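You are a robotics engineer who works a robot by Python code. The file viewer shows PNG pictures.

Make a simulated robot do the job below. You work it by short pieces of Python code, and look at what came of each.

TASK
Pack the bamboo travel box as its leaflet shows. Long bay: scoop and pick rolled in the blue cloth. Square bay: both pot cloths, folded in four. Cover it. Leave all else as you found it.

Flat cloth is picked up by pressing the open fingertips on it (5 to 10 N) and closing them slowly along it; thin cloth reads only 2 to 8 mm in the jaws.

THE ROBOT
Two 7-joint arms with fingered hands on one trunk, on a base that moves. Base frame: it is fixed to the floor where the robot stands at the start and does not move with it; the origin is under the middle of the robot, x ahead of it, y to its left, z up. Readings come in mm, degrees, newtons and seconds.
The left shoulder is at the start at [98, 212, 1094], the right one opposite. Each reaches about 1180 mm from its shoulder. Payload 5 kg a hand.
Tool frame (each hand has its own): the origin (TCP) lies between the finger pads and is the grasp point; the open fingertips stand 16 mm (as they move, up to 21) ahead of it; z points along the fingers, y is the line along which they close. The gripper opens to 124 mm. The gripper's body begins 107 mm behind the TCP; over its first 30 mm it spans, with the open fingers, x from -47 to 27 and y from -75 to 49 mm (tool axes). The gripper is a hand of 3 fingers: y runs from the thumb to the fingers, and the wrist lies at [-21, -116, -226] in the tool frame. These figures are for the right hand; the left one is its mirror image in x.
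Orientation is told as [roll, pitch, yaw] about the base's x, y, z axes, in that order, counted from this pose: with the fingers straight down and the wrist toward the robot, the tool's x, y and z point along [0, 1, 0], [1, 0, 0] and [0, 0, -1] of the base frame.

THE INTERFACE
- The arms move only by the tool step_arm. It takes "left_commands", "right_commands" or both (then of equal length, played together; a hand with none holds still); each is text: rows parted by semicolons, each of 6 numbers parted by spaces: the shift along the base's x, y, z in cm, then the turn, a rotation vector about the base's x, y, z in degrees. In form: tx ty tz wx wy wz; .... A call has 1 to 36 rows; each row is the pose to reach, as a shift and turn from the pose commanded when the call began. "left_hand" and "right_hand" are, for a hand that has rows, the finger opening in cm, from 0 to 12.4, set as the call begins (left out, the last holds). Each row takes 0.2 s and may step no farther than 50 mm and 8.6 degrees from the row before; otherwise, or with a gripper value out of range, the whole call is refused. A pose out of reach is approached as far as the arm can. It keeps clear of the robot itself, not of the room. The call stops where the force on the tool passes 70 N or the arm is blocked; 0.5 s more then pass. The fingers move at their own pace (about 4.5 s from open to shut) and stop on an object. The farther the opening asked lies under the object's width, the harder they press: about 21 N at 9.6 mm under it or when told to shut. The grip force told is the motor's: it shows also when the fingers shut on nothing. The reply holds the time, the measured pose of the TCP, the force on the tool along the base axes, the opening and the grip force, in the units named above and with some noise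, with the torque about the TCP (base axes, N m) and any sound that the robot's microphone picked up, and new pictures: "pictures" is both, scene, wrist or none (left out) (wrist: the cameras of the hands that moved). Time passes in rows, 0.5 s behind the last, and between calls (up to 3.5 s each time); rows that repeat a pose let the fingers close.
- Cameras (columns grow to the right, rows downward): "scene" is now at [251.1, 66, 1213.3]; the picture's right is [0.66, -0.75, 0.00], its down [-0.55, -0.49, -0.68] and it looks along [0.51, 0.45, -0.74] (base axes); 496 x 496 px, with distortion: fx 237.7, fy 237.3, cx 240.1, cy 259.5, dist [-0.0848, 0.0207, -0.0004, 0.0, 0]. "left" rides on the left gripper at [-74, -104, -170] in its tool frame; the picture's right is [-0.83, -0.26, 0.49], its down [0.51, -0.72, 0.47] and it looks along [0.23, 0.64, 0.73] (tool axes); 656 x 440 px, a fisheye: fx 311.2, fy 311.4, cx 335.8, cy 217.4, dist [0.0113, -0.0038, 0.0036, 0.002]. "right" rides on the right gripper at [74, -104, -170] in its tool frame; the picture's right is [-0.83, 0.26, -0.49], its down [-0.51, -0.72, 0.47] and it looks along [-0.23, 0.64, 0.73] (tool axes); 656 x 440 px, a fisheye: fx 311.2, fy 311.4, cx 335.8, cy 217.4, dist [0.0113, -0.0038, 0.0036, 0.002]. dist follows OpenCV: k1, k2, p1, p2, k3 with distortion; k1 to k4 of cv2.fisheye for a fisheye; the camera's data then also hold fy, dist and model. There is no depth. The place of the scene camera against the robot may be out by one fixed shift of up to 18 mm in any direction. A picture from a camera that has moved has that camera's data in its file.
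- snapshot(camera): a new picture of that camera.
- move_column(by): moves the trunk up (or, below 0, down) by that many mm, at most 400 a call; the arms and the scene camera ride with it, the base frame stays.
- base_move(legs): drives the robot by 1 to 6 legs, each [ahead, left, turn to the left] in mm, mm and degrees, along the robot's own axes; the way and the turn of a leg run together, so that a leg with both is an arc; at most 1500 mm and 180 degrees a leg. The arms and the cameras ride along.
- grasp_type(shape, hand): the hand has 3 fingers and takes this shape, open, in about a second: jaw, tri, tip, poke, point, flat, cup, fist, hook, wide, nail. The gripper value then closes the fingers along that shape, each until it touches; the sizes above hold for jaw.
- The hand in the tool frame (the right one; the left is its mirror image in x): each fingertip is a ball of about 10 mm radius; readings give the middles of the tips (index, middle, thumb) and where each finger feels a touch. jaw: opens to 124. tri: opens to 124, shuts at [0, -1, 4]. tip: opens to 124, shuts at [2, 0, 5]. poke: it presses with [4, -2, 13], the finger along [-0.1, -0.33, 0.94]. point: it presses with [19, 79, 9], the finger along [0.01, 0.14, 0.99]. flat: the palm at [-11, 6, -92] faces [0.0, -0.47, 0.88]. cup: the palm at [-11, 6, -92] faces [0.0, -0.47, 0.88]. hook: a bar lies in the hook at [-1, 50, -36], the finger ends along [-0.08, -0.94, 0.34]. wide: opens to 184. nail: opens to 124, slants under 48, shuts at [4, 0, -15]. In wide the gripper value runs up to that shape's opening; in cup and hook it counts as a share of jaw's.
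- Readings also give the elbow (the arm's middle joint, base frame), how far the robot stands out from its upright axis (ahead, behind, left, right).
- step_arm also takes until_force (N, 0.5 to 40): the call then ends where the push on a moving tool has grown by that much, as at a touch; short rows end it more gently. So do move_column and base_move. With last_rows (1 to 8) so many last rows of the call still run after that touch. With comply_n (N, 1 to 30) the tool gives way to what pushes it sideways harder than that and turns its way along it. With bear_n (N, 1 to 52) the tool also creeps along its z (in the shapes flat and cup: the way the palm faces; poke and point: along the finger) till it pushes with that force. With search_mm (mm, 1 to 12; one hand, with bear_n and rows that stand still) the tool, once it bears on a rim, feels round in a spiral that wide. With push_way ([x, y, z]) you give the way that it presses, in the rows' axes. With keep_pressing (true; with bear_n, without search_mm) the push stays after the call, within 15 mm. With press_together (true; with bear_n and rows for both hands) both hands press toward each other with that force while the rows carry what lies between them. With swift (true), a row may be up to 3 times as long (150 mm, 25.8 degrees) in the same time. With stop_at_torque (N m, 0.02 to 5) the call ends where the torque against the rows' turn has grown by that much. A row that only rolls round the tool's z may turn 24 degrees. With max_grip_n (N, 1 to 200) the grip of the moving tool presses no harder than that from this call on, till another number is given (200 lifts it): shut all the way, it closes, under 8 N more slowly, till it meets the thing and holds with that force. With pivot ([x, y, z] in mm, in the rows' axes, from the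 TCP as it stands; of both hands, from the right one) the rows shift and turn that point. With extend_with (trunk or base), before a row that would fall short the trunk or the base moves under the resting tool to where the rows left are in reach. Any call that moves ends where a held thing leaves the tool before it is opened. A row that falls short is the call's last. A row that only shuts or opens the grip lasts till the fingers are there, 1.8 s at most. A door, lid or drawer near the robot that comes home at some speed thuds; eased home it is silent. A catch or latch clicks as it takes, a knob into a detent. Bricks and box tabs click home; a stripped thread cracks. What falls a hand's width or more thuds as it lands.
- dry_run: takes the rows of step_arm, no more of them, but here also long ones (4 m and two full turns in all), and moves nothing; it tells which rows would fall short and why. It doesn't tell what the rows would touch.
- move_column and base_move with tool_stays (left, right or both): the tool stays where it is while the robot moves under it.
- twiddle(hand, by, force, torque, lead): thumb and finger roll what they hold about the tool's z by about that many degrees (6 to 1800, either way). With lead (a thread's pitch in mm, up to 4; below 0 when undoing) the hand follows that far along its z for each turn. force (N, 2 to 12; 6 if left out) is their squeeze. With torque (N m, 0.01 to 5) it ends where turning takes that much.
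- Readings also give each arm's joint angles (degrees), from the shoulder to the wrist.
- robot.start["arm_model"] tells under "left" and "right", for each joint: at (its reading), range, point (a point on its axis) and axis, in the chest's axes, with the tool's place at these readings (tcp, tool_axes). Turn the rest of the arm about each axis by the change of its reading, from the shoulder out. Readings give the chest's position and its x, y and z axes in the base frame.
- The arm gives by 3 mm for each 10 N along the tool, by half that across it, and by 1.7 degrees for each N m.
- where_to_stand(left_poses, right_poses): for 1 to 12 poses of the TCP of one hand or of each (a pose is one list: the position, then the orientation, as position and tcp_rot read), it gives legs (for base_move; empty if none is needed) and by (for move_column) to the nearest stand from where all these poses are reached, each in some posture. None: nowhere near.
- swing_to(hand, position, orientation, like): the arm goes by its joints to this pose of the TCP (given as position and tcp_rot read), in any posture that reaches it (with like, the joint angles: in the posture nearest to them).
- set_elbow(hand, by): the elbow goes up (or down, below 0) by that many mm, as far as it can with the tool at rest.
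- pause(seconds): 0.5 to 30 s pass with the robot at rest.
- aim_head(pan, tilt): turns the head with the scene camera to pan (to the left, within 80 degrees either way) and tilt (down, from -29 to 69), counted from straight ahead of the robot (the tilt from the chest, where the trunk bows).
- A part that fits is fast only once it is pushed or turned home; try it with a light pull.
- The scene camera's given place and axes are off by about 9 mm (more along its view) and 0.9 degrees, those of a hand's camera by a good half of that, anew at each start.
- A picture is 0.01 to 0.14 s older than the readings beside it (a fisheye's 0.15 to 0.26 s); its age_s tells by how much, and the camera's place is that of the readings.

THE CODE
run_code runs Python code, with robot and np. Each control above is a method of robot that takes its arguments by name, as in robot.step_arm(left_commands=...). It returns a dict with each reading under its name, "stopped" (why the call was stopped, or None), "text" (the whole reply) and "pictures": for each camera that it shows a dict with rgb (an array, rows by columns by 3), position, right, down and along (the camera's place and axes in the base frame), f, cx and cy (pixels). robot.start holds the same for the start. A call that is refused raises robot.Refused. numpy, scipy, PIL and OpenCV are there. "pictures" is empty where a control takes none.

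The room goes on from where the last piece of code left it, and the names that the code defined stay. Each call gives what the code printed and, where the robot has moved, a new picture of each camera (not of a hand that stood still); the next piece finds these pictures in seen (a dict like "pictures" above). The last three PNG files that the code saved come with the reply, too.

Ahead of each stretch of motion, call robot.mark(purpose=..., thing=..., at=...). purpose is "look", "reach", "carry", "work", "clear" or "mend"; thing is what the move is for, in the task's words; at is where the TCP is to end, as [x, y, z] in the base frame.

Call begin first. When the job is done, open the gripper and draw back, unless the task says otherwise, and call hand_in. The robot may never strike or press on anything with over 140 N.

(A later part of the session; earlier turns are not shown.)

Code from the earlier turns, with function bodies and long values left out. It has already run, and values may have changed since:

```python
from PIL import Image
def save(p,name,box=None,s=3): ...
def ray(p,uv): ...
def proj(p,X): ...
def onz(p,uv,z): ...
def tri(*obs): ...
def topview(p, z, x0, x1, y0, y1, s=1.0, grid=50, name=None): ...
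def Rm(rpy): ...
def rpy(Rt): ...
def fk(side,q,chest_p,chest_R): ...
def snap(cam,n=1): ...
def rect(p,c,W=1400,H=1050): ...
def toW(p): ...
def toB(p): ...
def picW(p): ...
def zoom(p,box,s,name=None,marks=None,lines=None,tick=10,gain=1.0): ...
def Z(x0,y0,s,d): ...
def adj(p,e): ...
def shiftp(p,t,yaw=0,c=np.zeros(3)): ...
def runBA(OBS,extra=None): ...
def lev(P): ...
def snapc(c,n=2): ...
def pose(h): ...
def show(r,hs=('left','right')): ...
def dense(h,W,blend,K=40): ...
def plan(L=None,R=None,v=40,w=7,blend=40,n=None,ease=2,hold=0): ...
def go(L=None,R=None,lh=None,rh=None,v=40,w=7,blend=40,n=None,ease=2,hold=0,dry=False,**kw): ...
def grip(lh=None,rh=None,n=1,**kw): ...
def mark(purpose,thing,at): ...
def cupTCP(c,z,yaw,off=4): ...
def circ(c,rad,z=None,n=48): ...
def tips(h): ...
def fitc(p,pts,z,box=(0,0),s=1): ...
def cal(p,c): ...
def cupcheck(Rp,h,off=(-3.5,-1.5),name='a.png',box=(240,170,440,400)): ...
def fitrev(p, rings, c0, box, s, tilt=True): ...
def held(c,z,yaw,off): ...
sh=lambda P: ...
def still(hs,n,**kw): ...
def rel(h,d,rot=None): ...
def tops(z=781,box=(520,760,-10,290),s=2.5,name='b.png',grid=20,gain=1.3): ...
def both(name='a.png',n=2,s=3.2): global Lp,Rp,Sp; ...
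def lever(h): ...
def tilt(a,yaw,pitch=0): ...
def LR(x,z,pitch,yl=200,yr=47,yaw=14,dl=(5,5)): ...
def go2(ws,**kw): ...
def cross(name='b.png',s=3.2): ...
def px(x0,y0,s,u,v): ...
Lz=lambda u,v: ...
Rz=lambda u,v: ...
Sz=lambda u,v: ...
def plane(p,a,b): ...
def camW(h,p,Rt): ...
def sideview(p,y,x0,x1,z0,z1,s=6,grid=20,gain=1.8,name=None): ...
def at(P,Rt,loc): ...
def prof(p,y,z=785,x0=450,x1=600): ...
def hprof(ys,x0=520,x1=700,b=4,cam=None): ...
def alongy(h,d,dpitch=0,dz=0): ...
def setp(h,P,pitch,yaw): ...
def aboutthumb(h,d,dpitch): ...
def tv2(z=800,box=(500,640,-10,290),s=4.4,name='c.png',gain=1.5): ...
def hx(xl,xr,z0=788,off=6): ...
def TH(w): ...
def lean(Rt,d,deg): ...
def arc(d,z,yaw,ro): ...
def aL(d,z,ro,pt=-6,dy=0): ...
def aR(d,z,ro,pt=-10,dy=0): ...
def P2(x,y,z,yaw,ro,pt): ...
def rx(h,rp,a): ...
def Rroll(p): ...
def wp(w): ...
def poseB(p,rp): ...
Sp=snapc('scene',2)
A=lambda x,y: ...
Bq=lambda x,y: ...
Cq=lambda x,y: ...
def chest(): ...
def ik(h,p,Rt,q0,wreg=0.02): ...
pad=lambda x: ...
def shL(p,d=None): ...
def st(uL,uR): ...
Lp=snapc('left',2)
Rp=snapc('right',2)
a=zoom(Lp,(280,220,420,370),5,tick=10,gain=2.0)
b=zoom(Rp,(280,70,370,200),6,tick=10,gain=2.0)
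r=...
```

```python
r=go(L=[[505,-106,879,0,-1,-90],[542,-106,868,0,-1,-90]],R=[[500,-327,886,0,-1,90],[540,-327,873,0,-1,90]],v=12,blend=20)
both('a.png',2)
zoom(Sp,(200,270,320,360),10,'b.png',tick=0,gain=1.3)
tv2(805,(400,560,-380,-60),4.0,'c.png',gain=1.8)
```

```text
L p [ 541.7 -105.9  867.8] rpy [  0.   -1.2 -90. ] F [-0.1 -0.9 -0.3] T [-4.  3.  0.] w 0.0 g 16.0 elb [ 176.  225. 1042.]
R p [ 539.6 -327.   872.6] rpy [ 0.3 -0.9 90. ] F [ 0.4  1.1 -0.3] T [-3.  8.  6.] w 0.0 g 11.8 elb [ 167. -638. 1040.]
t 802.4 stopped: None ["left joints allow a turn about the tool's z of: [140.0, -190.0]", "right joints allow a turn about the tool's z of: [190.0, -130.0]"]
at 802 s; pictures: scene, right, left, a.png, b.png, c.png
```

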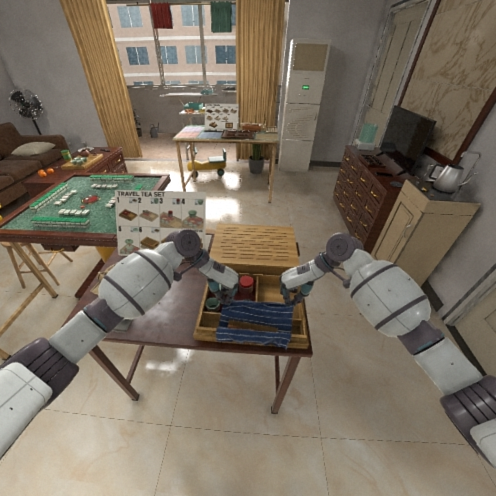

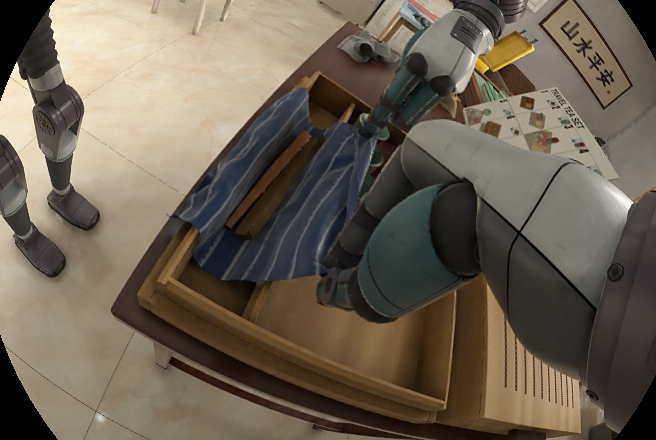

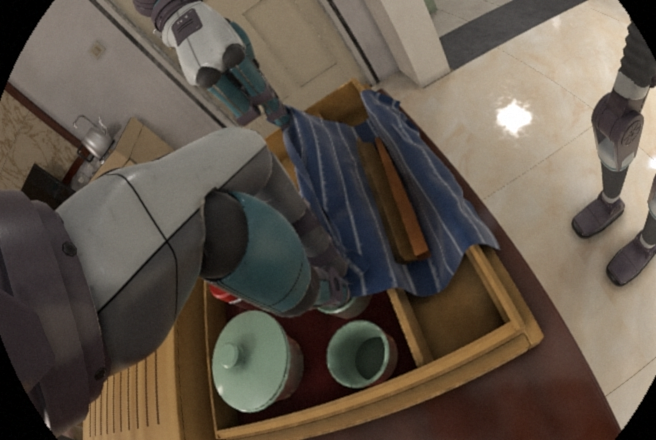

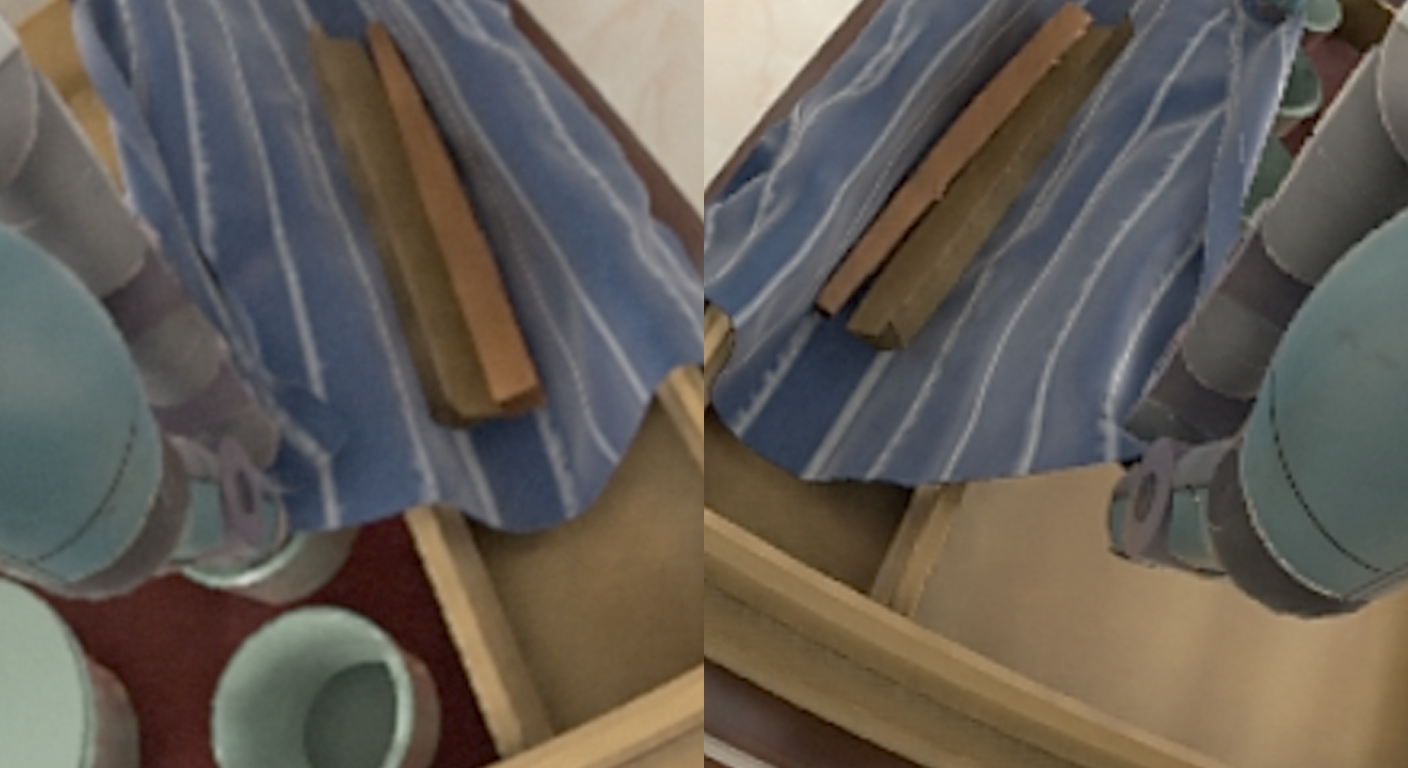

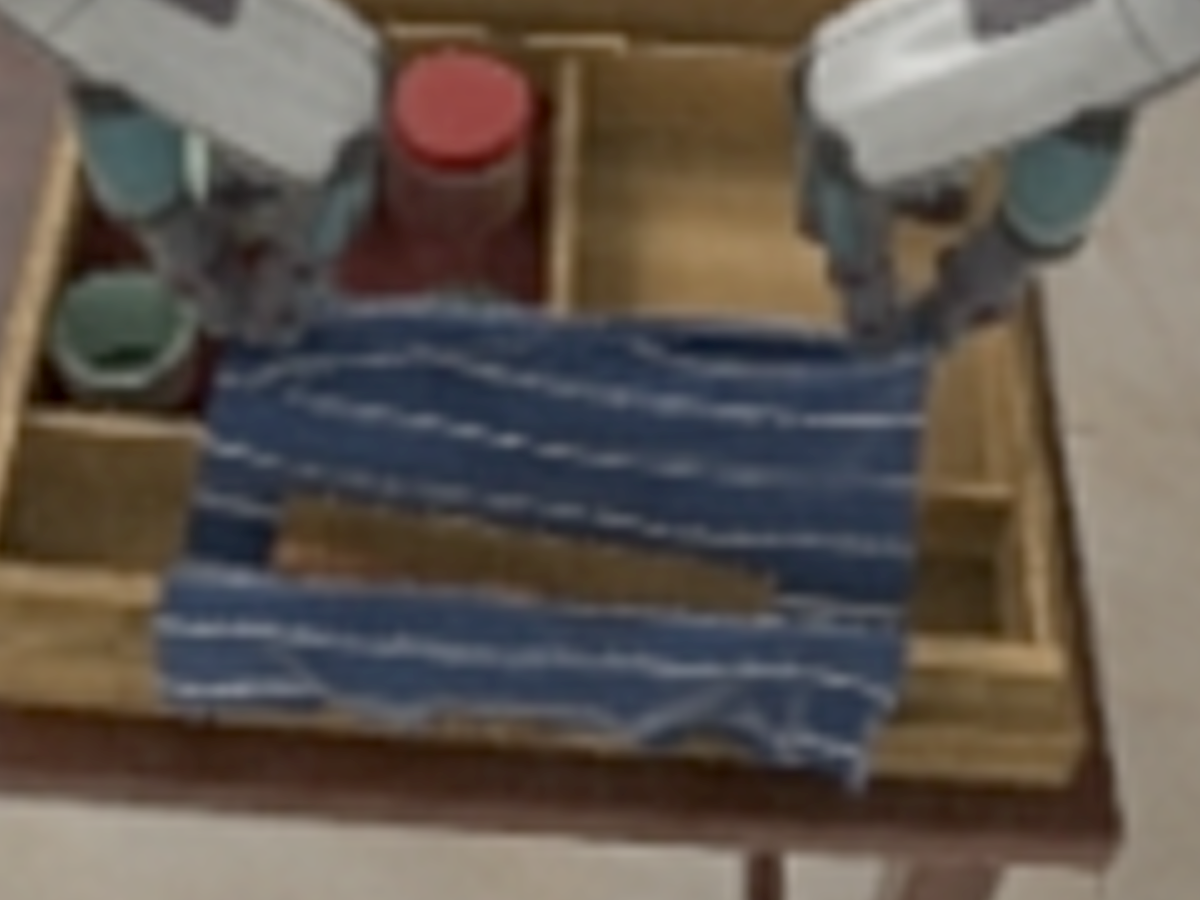

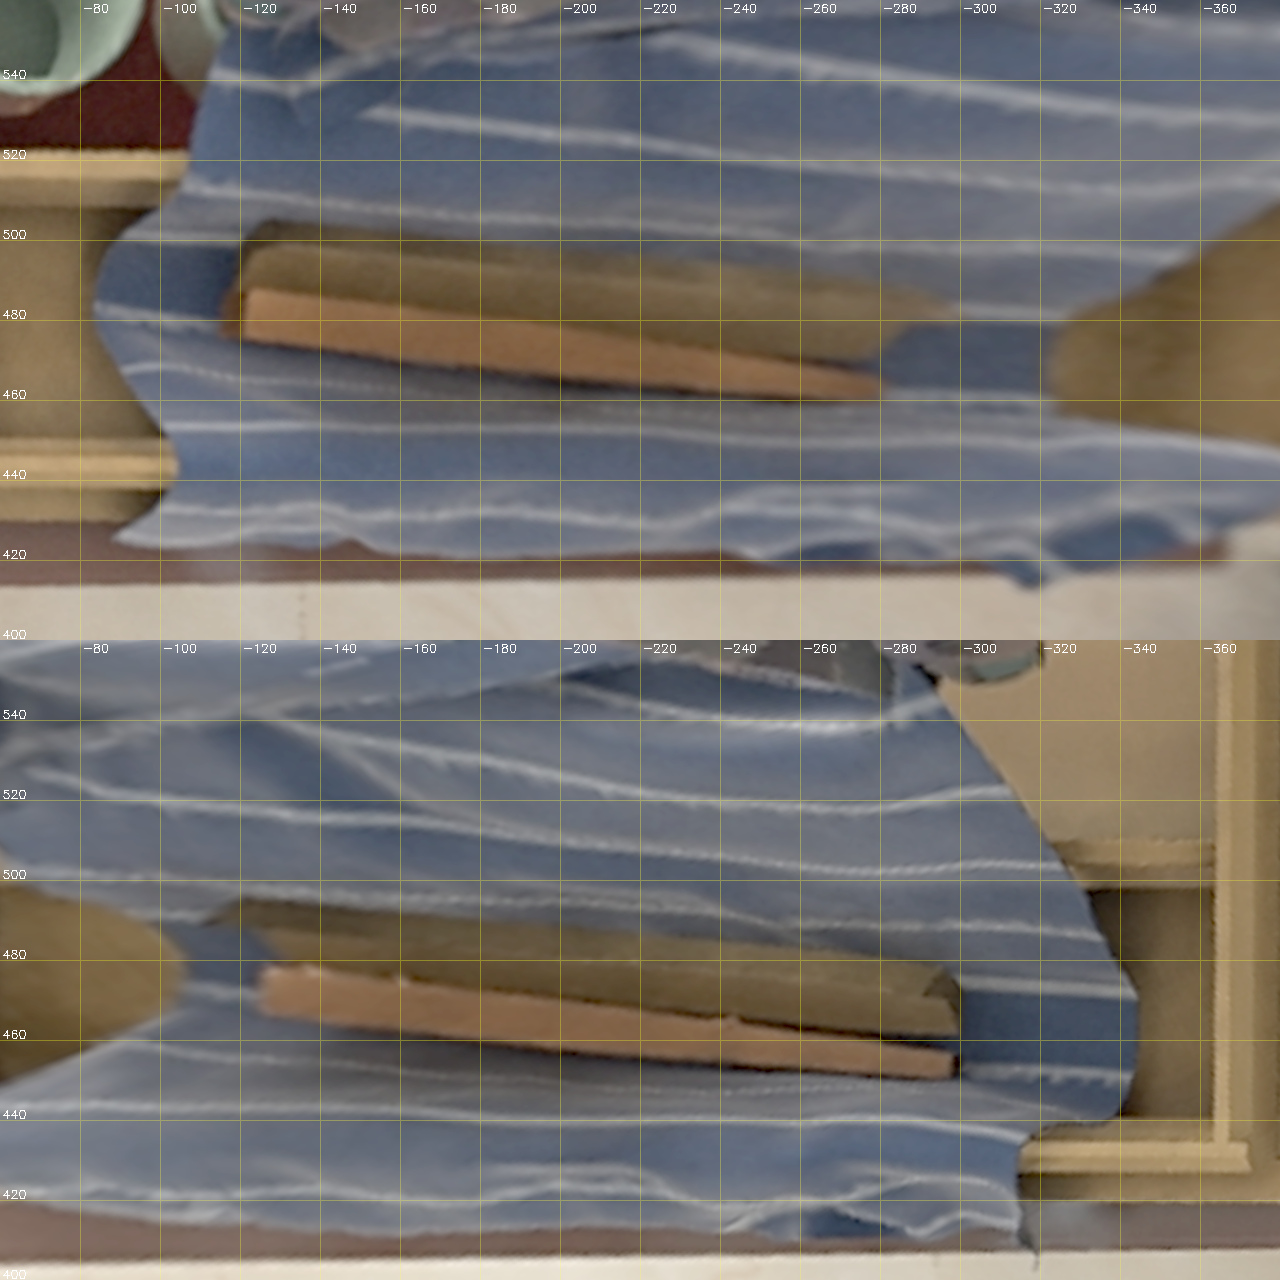

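```python
r=go(L=[[543,-107,868,0,-1,-90]],R=[[556,-327,874,0,-1,90]],n=3,ease=0.5)
both('a.png',2)
tv2(803,(400,560,-380,-60),4.0,'c.png',gain=1.8)
```

```text
L p [ 543.2 -106.6  868.1] rpy [ -0.1  -0.7 -90. ] F [-0.  -0.6 -0.4] T [-5.  3. -1.] w 0.0 g 15.7 elb [ 179.  223. 1043.]
R p [ 556.7 -327.1  873.9] rpy [-0.1 -1.  90. ] F [ 0.3  1.3 -0.1] T [-7.  4.  5.] w 0.0 g 12.3 elb [ 177. -631. 1044.]
t 803.5 stopped: None ["left joints allow a turn about the tool's z of: [140.0, -190.0]", "right joints allow a turn about the tool's z of: [200.0, -130.0]"]
at 803 s; pictures: scene, right, a.png, c.png
```

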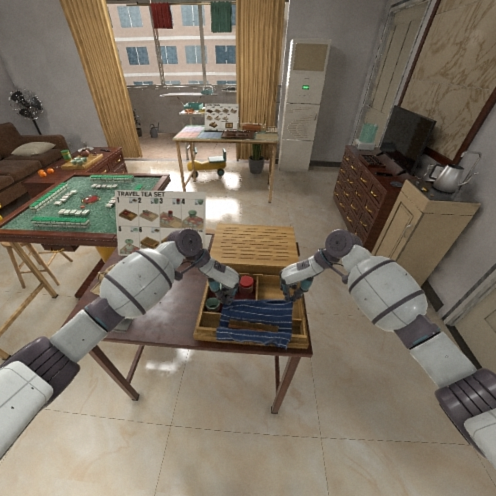

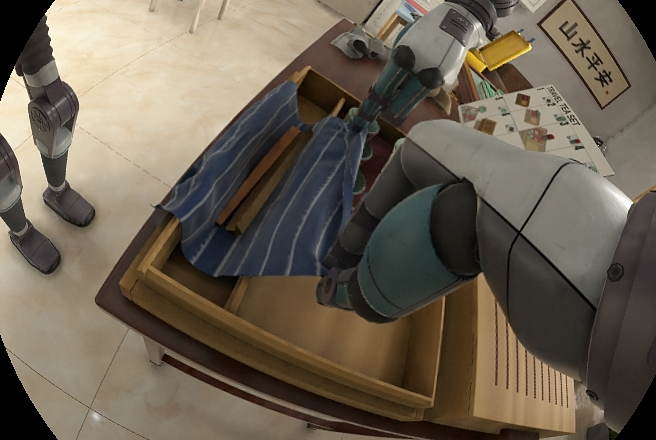

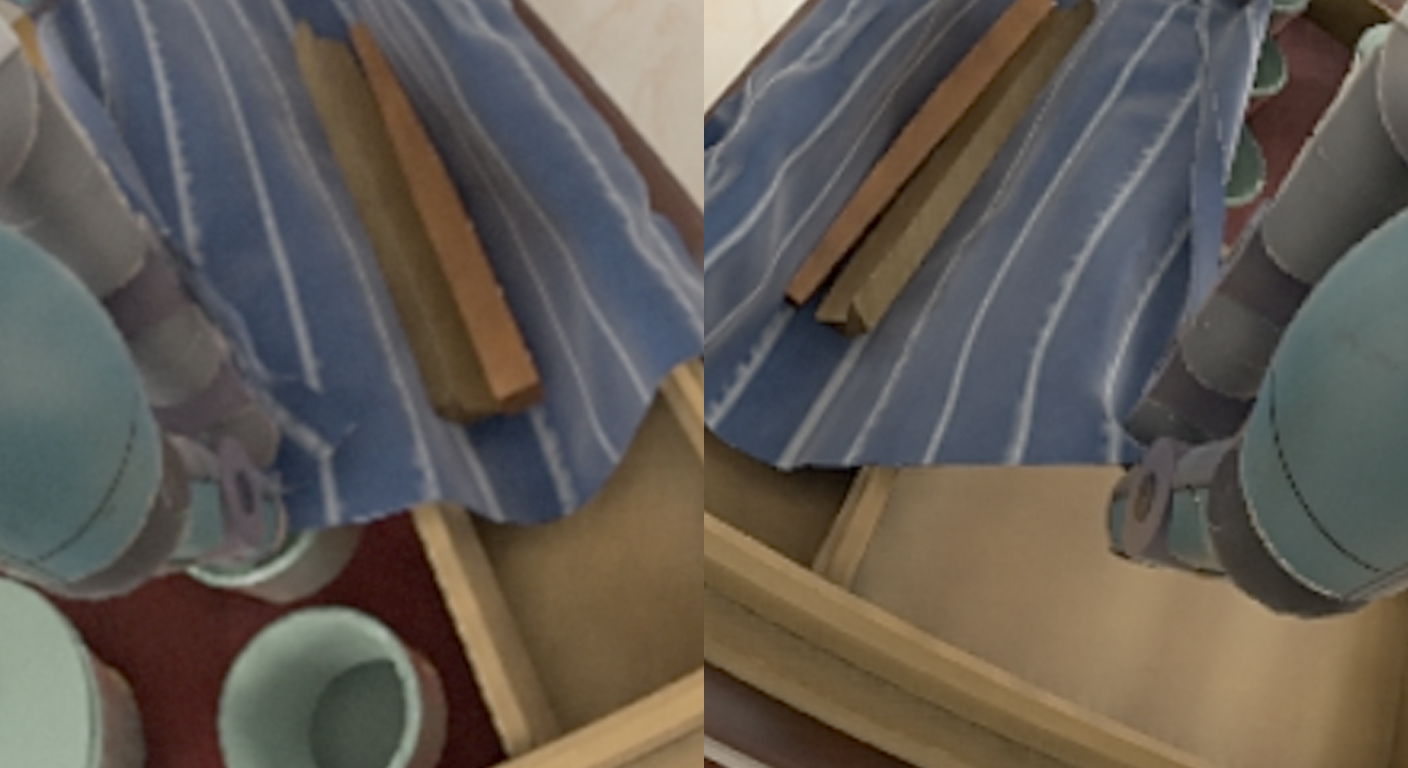

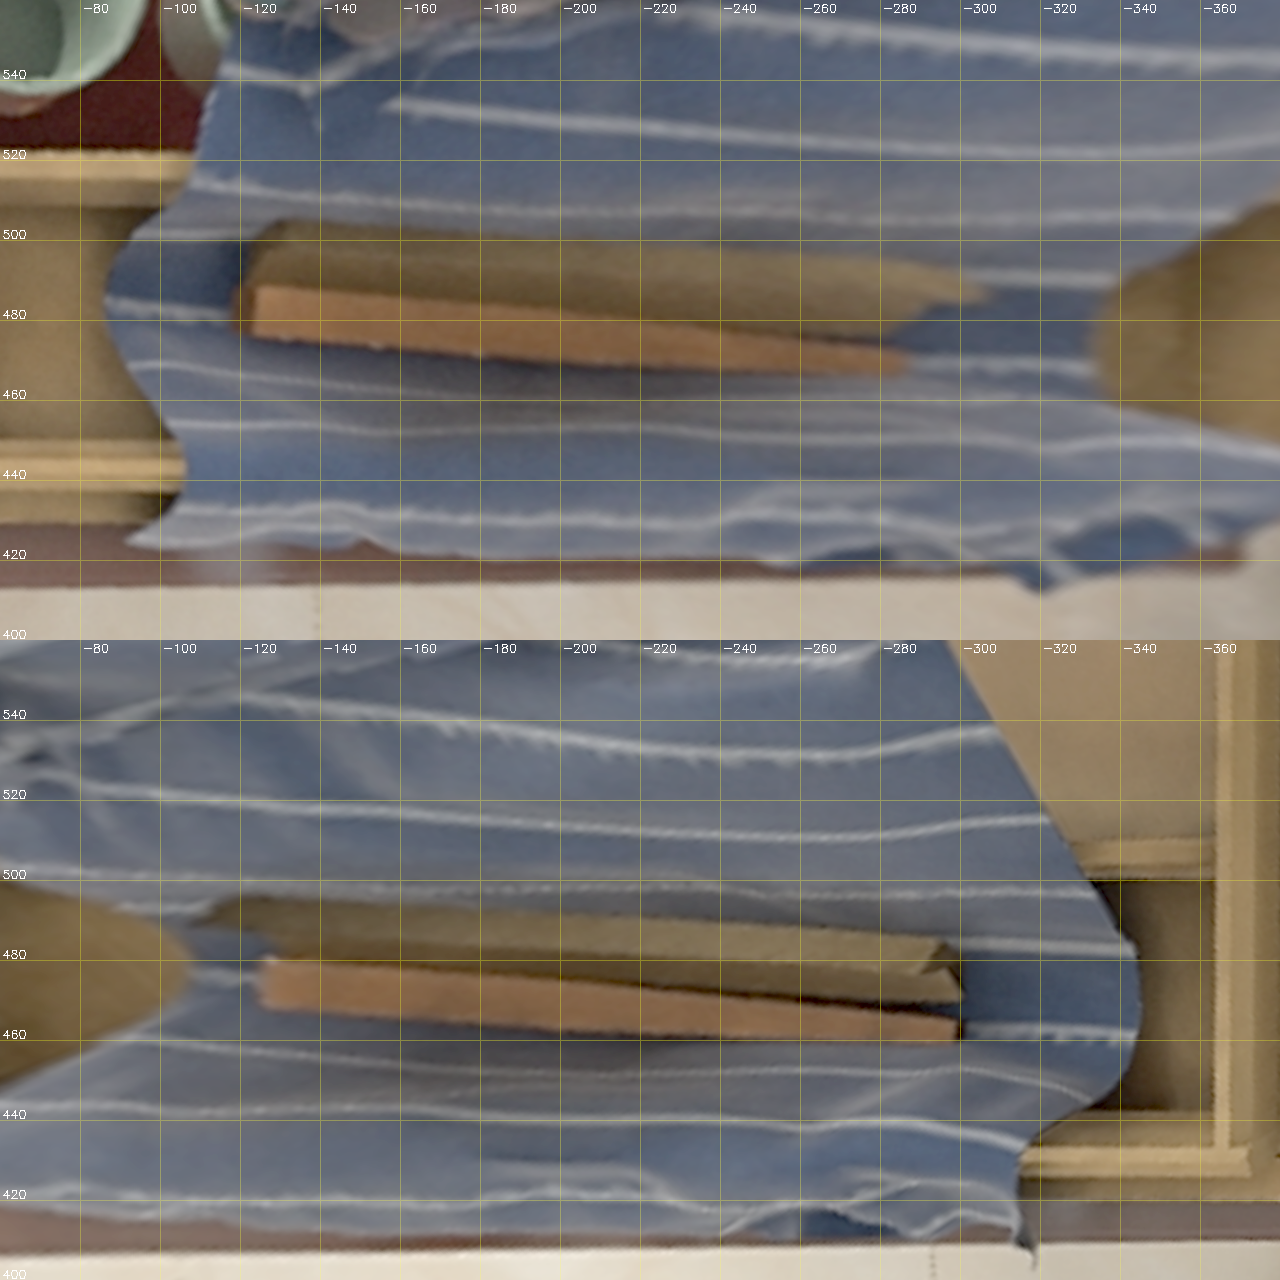

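```python
WL=[[512,-106,876,0,-1,-90],[474,-106,868,0,-1,-90],[464,-105,850,0,-1,-90]]
WR=[[512,-326,888,0,-1,90],[468,-326,876,0,-1,90],[457,-326,848,0,-1,90]]
r=go(L=WL,R=WR,v=22,blend=20)
r=go(L=[[464.5,-105,815,0,-1,-90]],R=[[457.5,-326,810,0,-1,90]],n=6,ease=1,until_force=4)
both('a.png',2)
zoom(Sp,(200,270,320,360),10,'b.png',tick=0,gain=1.3)
```

```text
L p [ 464.1 -105.6  850. ] rpy [  0.   -1.1 -90. ] F [ 0.2 -0.9 -0.1] T [ 0.  5. -2.] w 0.0 g 15.8 elb [ 119.  259. 1024.]
R p [ 456.7 -325.9  847.8] rpy [ 0.1 -0.9 90.3] F [ 0.5  1.1 -0.3] T [-2.  7.  6.] w 0.0 g 11.8 elb [ 102. -673. 1021.]
t 805.4 stopped: None ["left joints allow a turn about the tool's z of: [150.0, -190.0]", "right joints allow a turn about the tool's z of: [190.0, -150.0]"]
L p [ 465.2 -105.3  816. ] rpy [  0.   -1.1 -89.9] F [ 0.5 -0.9 -0.2] T [-1.  8. -3.] w 0.0 g 15.8 elb [ 114.  253. 1016.]
R p [ 457.9 -326.2  812.3] rpy [ 0.2 -0.9 89.7] F [ 3.4  1.2 -0.3] T [-6.  8. -1.] w 0.0 g 11.9 elb [  95. -666. 1012.]
t 807.8 stopped: stopped in row 6 (right hand): the force on the tool changed by as much as was asked; the commanded pose now lies on the row's line, as far along as the tool got ["left joints allow a turn about the tool's z of: [150.0, -190.0]", "right joints allow a turn about the tool's z of: [200.0, -150.0]", "stopped in row 6 (right hand): the force on the tool changed by as much as was asked; the commanded pose now lies on the row's line, as far along as the tool got"]
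at 809 s; pictures: scene, right, left, a.png, b.png
```

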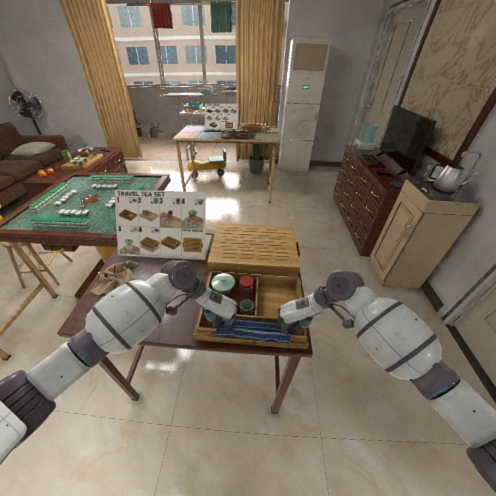

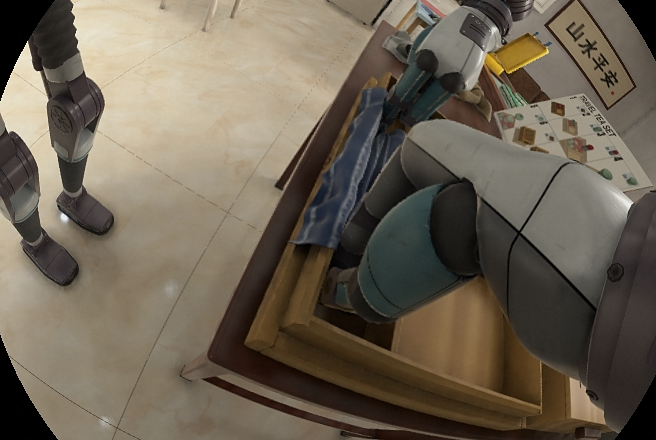

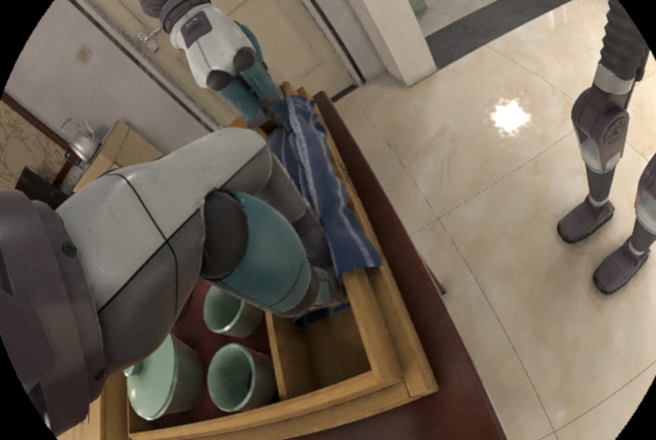

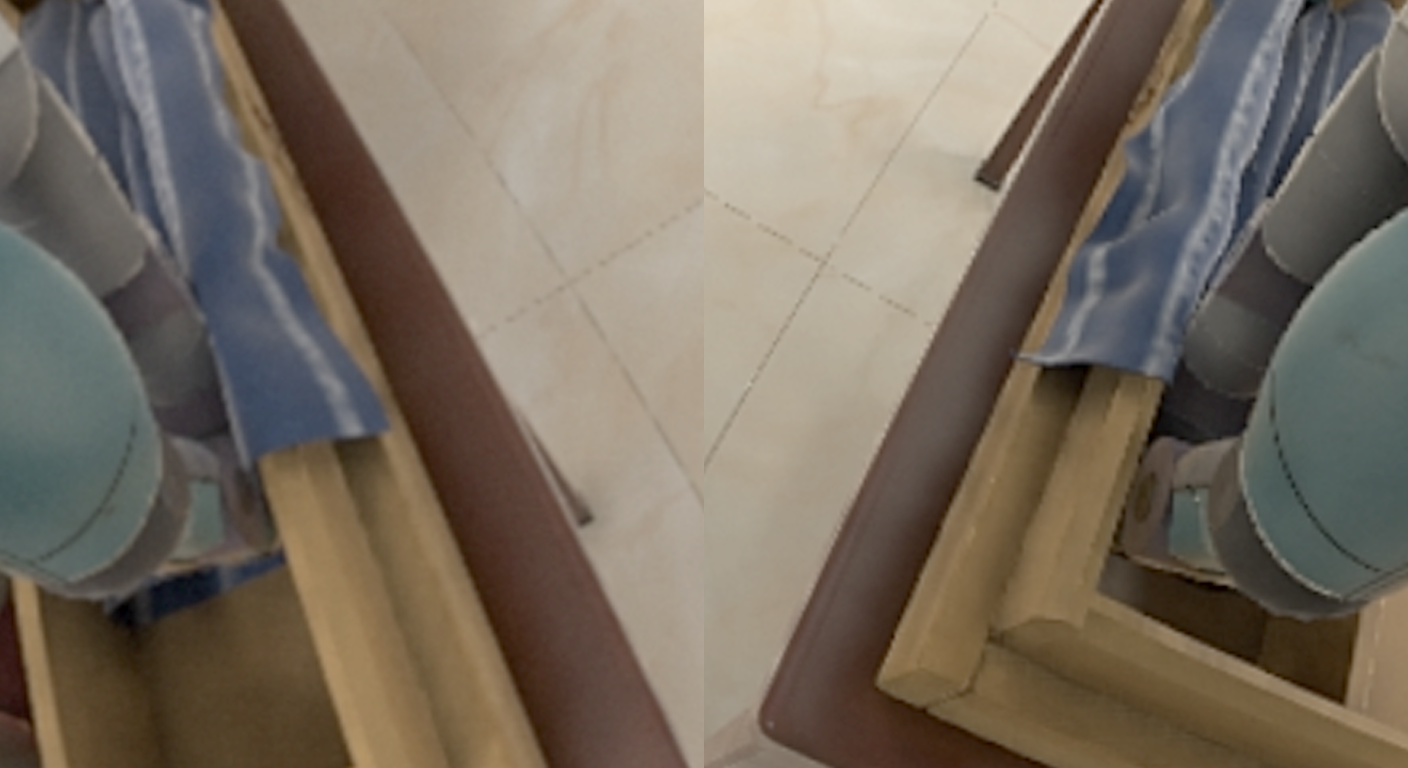

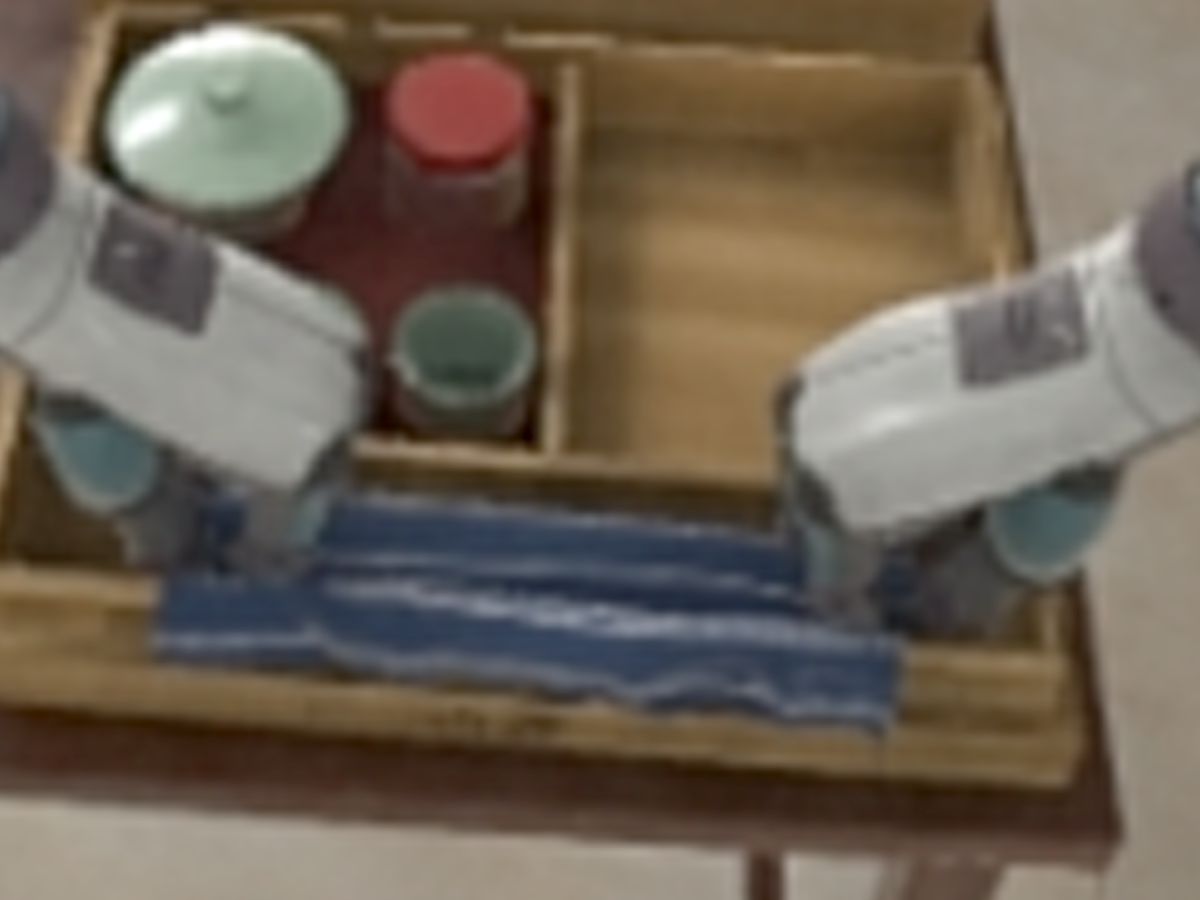

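```python
r=go(L=[[467,-106,811.5,0,-1,-90]],R=[[461,-325,806.5,0,-1,90]],n=3,ease=0.5,until_force=4)
mark('clear','blue cloth',[462,-218,870])
pl,_=pose('left'); pr,_=pose('right')
r=go(L=[[467.5,-100,pl[2]+2,0,-1,-90]],R=[[461.5,-320,pr[2]+3,0,-1,90]],n=4,ease=0.5,hold=1,lh=18,rh=16)
r=go(L=[[467.5,-96,840,0,-1,-90],[460,-90,872,0,-1,-90]],R=[[461.5,-324,835,0,-1,90],[454,-335,868,0,-1,90]],v=12,blend=10)
both('a.png',2)
zoom(Sp,(200,270,320,360),10,'b.png',tick=0,gain=1.3)
tv2(825,(400,560,-380,-60),4.0,'c.png',gain=1.8)
```

```text
L p [ 466.6 -105.   811.9] rpy [  0.   -0.7 -90. ] F [ 0.2 -0.9  0. ] T [-6.  6. -3.] w 0.0 g 15.9 elb [ 115.  251. 1015.]
R p [ 460.4 -325.3  807.5] rpy [-0.3 -1.  90.2] F [0.4 1.1 0.2] T [0. 5. 6.] w 0.0 g 12.1 elb [  97. -665. 1011.]
t 810.2 stopped: None ["left joints allow a turn about the tool's z of: [150.0, -200.0]", "right joints allow a turn about the tool's z of: [200.0, -150.0]"]
L p [ 467.1 -100.9  814.3] rpy [  0.1  -1.2 -90. ] F [ 0.4 -0.1 -0.1] T [-2.  7. -3.] w 20.8 g 0.1 elb [ 113.  254. 1016.]
R p [ 461.8 -319.7  810.2] rpy [ 0.2 -1.4 90.2] F [ 0.1  0.1 -0.1] T [-2.  2.  4.] w 17.4 g 0.1 elb [  99. -660. 1011.]
t 811.4 stopped: None ["left joints allow a turn about the tool's z of: [150.0, -200.0]", "right joints allow a turn about the tool's z of: [200.0, -150.0]"]
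L p [460.2 -89.1 871.7] rpy [  0.1  -1.1 -90. ] F [ 0.3  0.  -0.6] T [-6.  7. -3.] w 20.8 g 0.1 elb [ 116.  275. 1033.]
R p [ 453.2 -335.4  868.1] rpy [ 0.1 -0.9 89.6] F [0.6 0.3 0.2] T [-7. 10.  7.] w 17.1 g 0.0 elb [ 100. -684. 1028.]
t 813.5 stopped: None ["left joints allow a turn about the tool's z of: [150.0, -190.0]", "right joints allow a turn about the tool's z of: [190.0, -150.0]"]
at 814 s; pictures: scene, right, left, a.png, b.png, c.png
```

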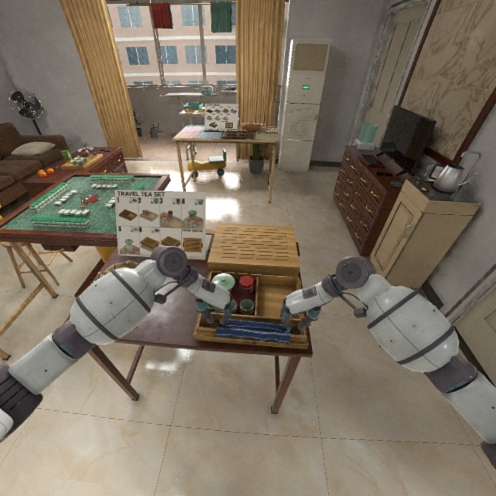

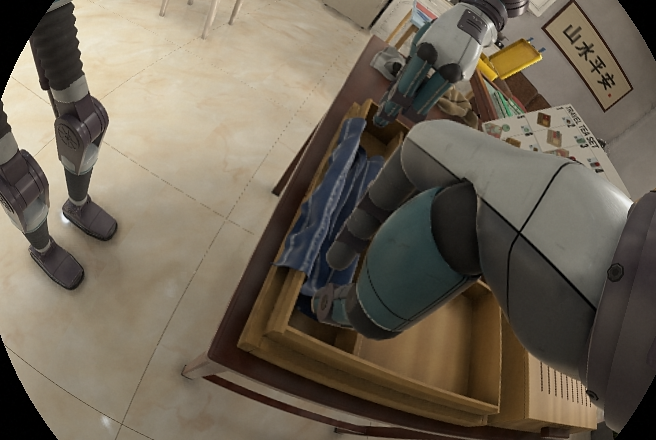

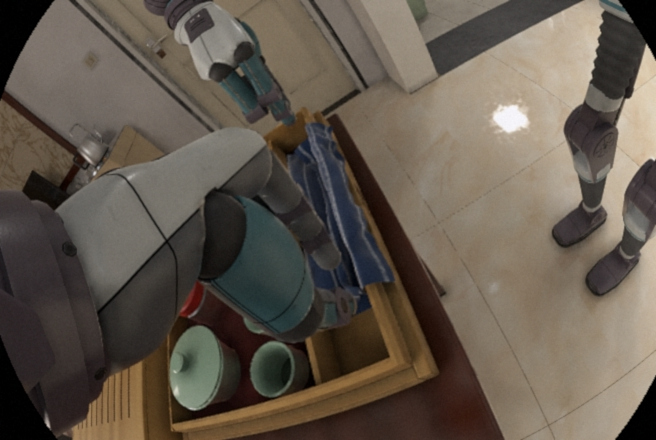

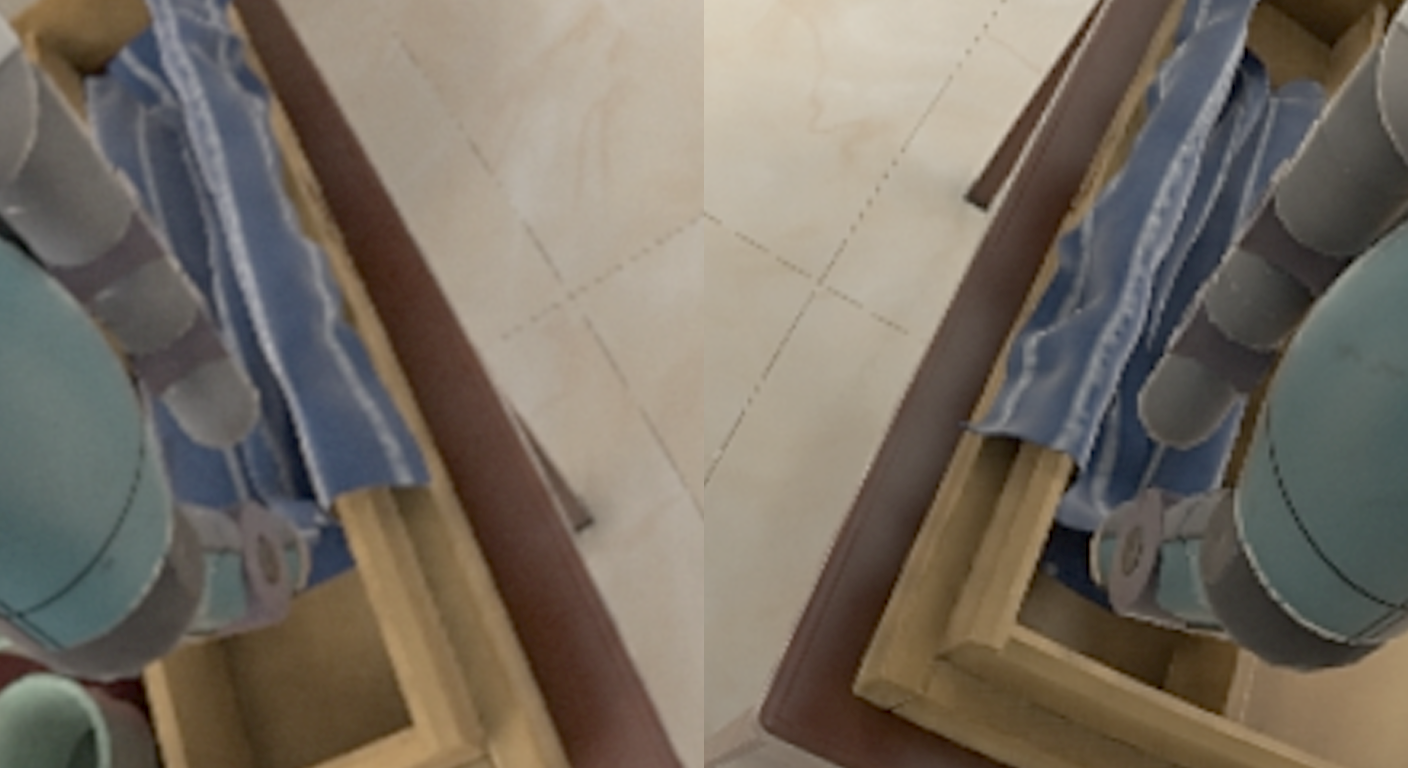

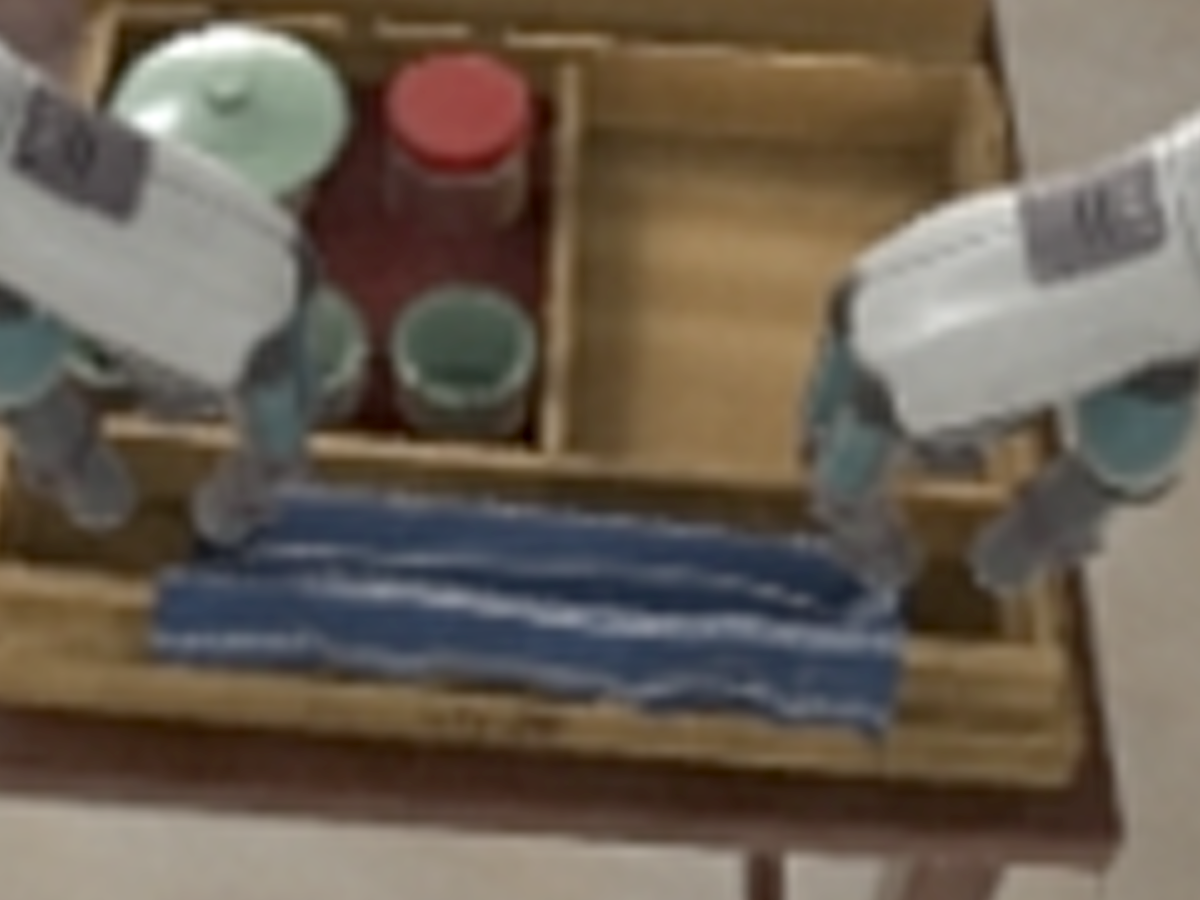

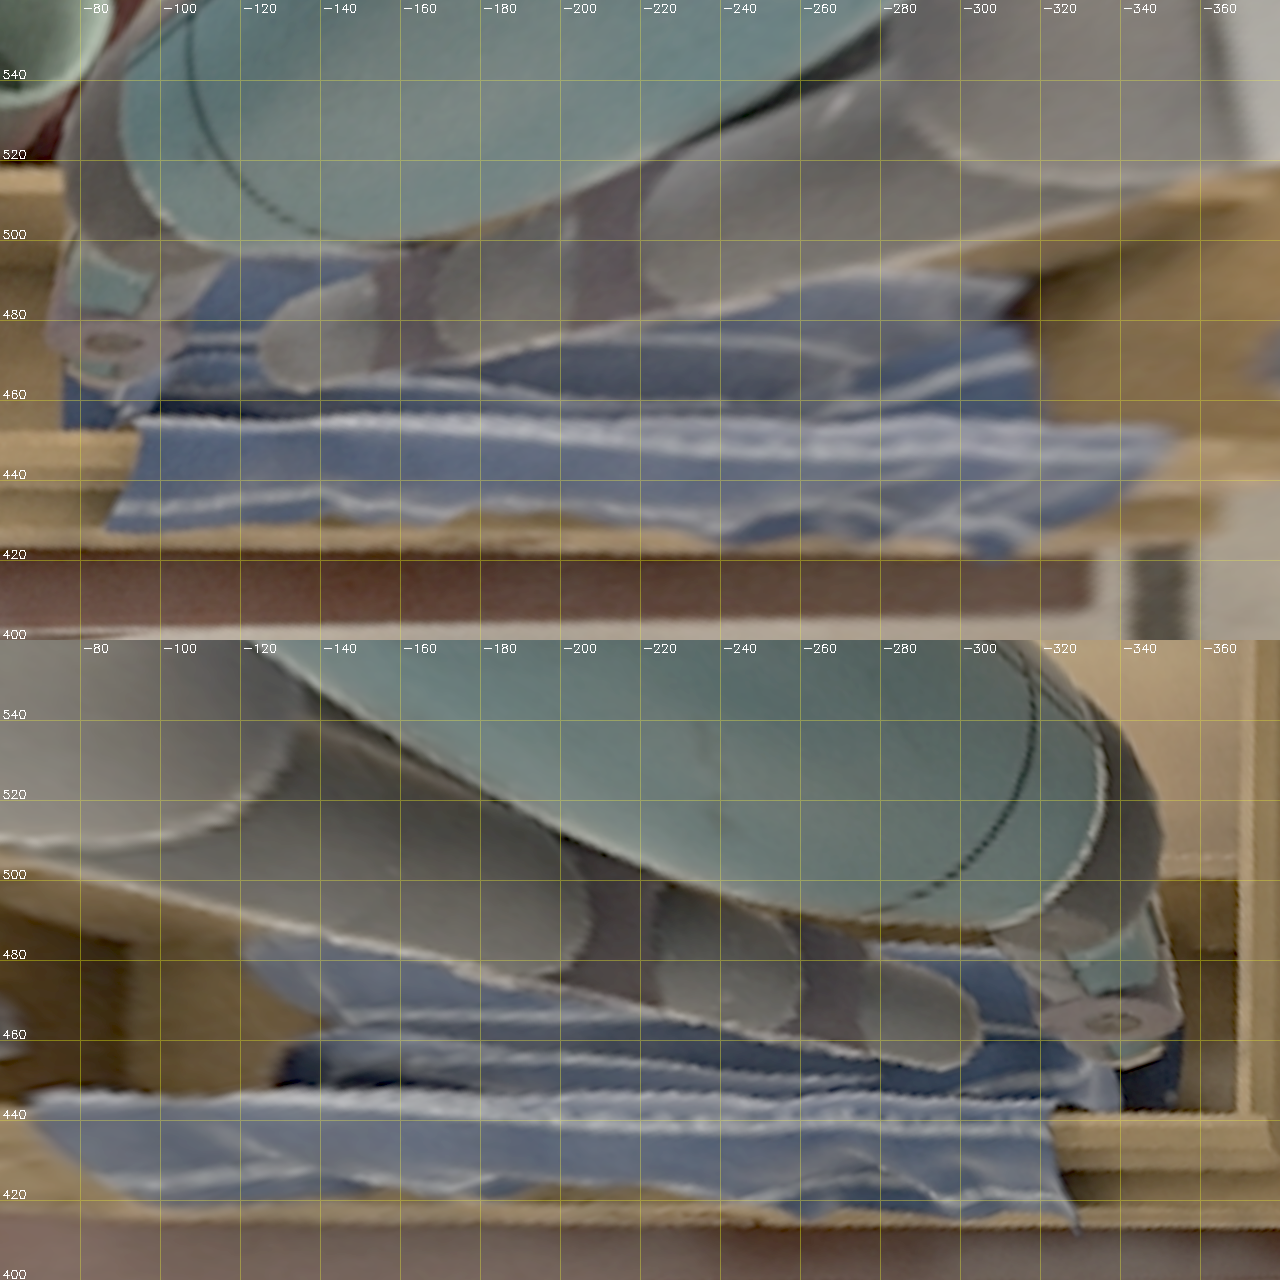

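```python
both('a.png',4)
a=zoom(Lp,(340,240,420,320),7,tick=10,gain=1.6); b=zoom(Rp,(325,105,385,165),9.33,tick=10,gain=1.6)
c=zoom(Lp,(290,110,350,170),9.33,tick=10,gain=1.6); d=zoom(Rp,(255,230,335,310),7,tick=10,gain=1.6)
Image.fromarray(np.vstack([np.hstack([a[:559,:559],b[:559,:559]]),np.hstack([c[:559,:559],d[:559,:559]])])).save('a.png')
zoom(Sp,(210,315,300,350),14,'b.png',tick=5,gain=1.3)
```

```text
at 814 s; pictures: a.png, b.png
```

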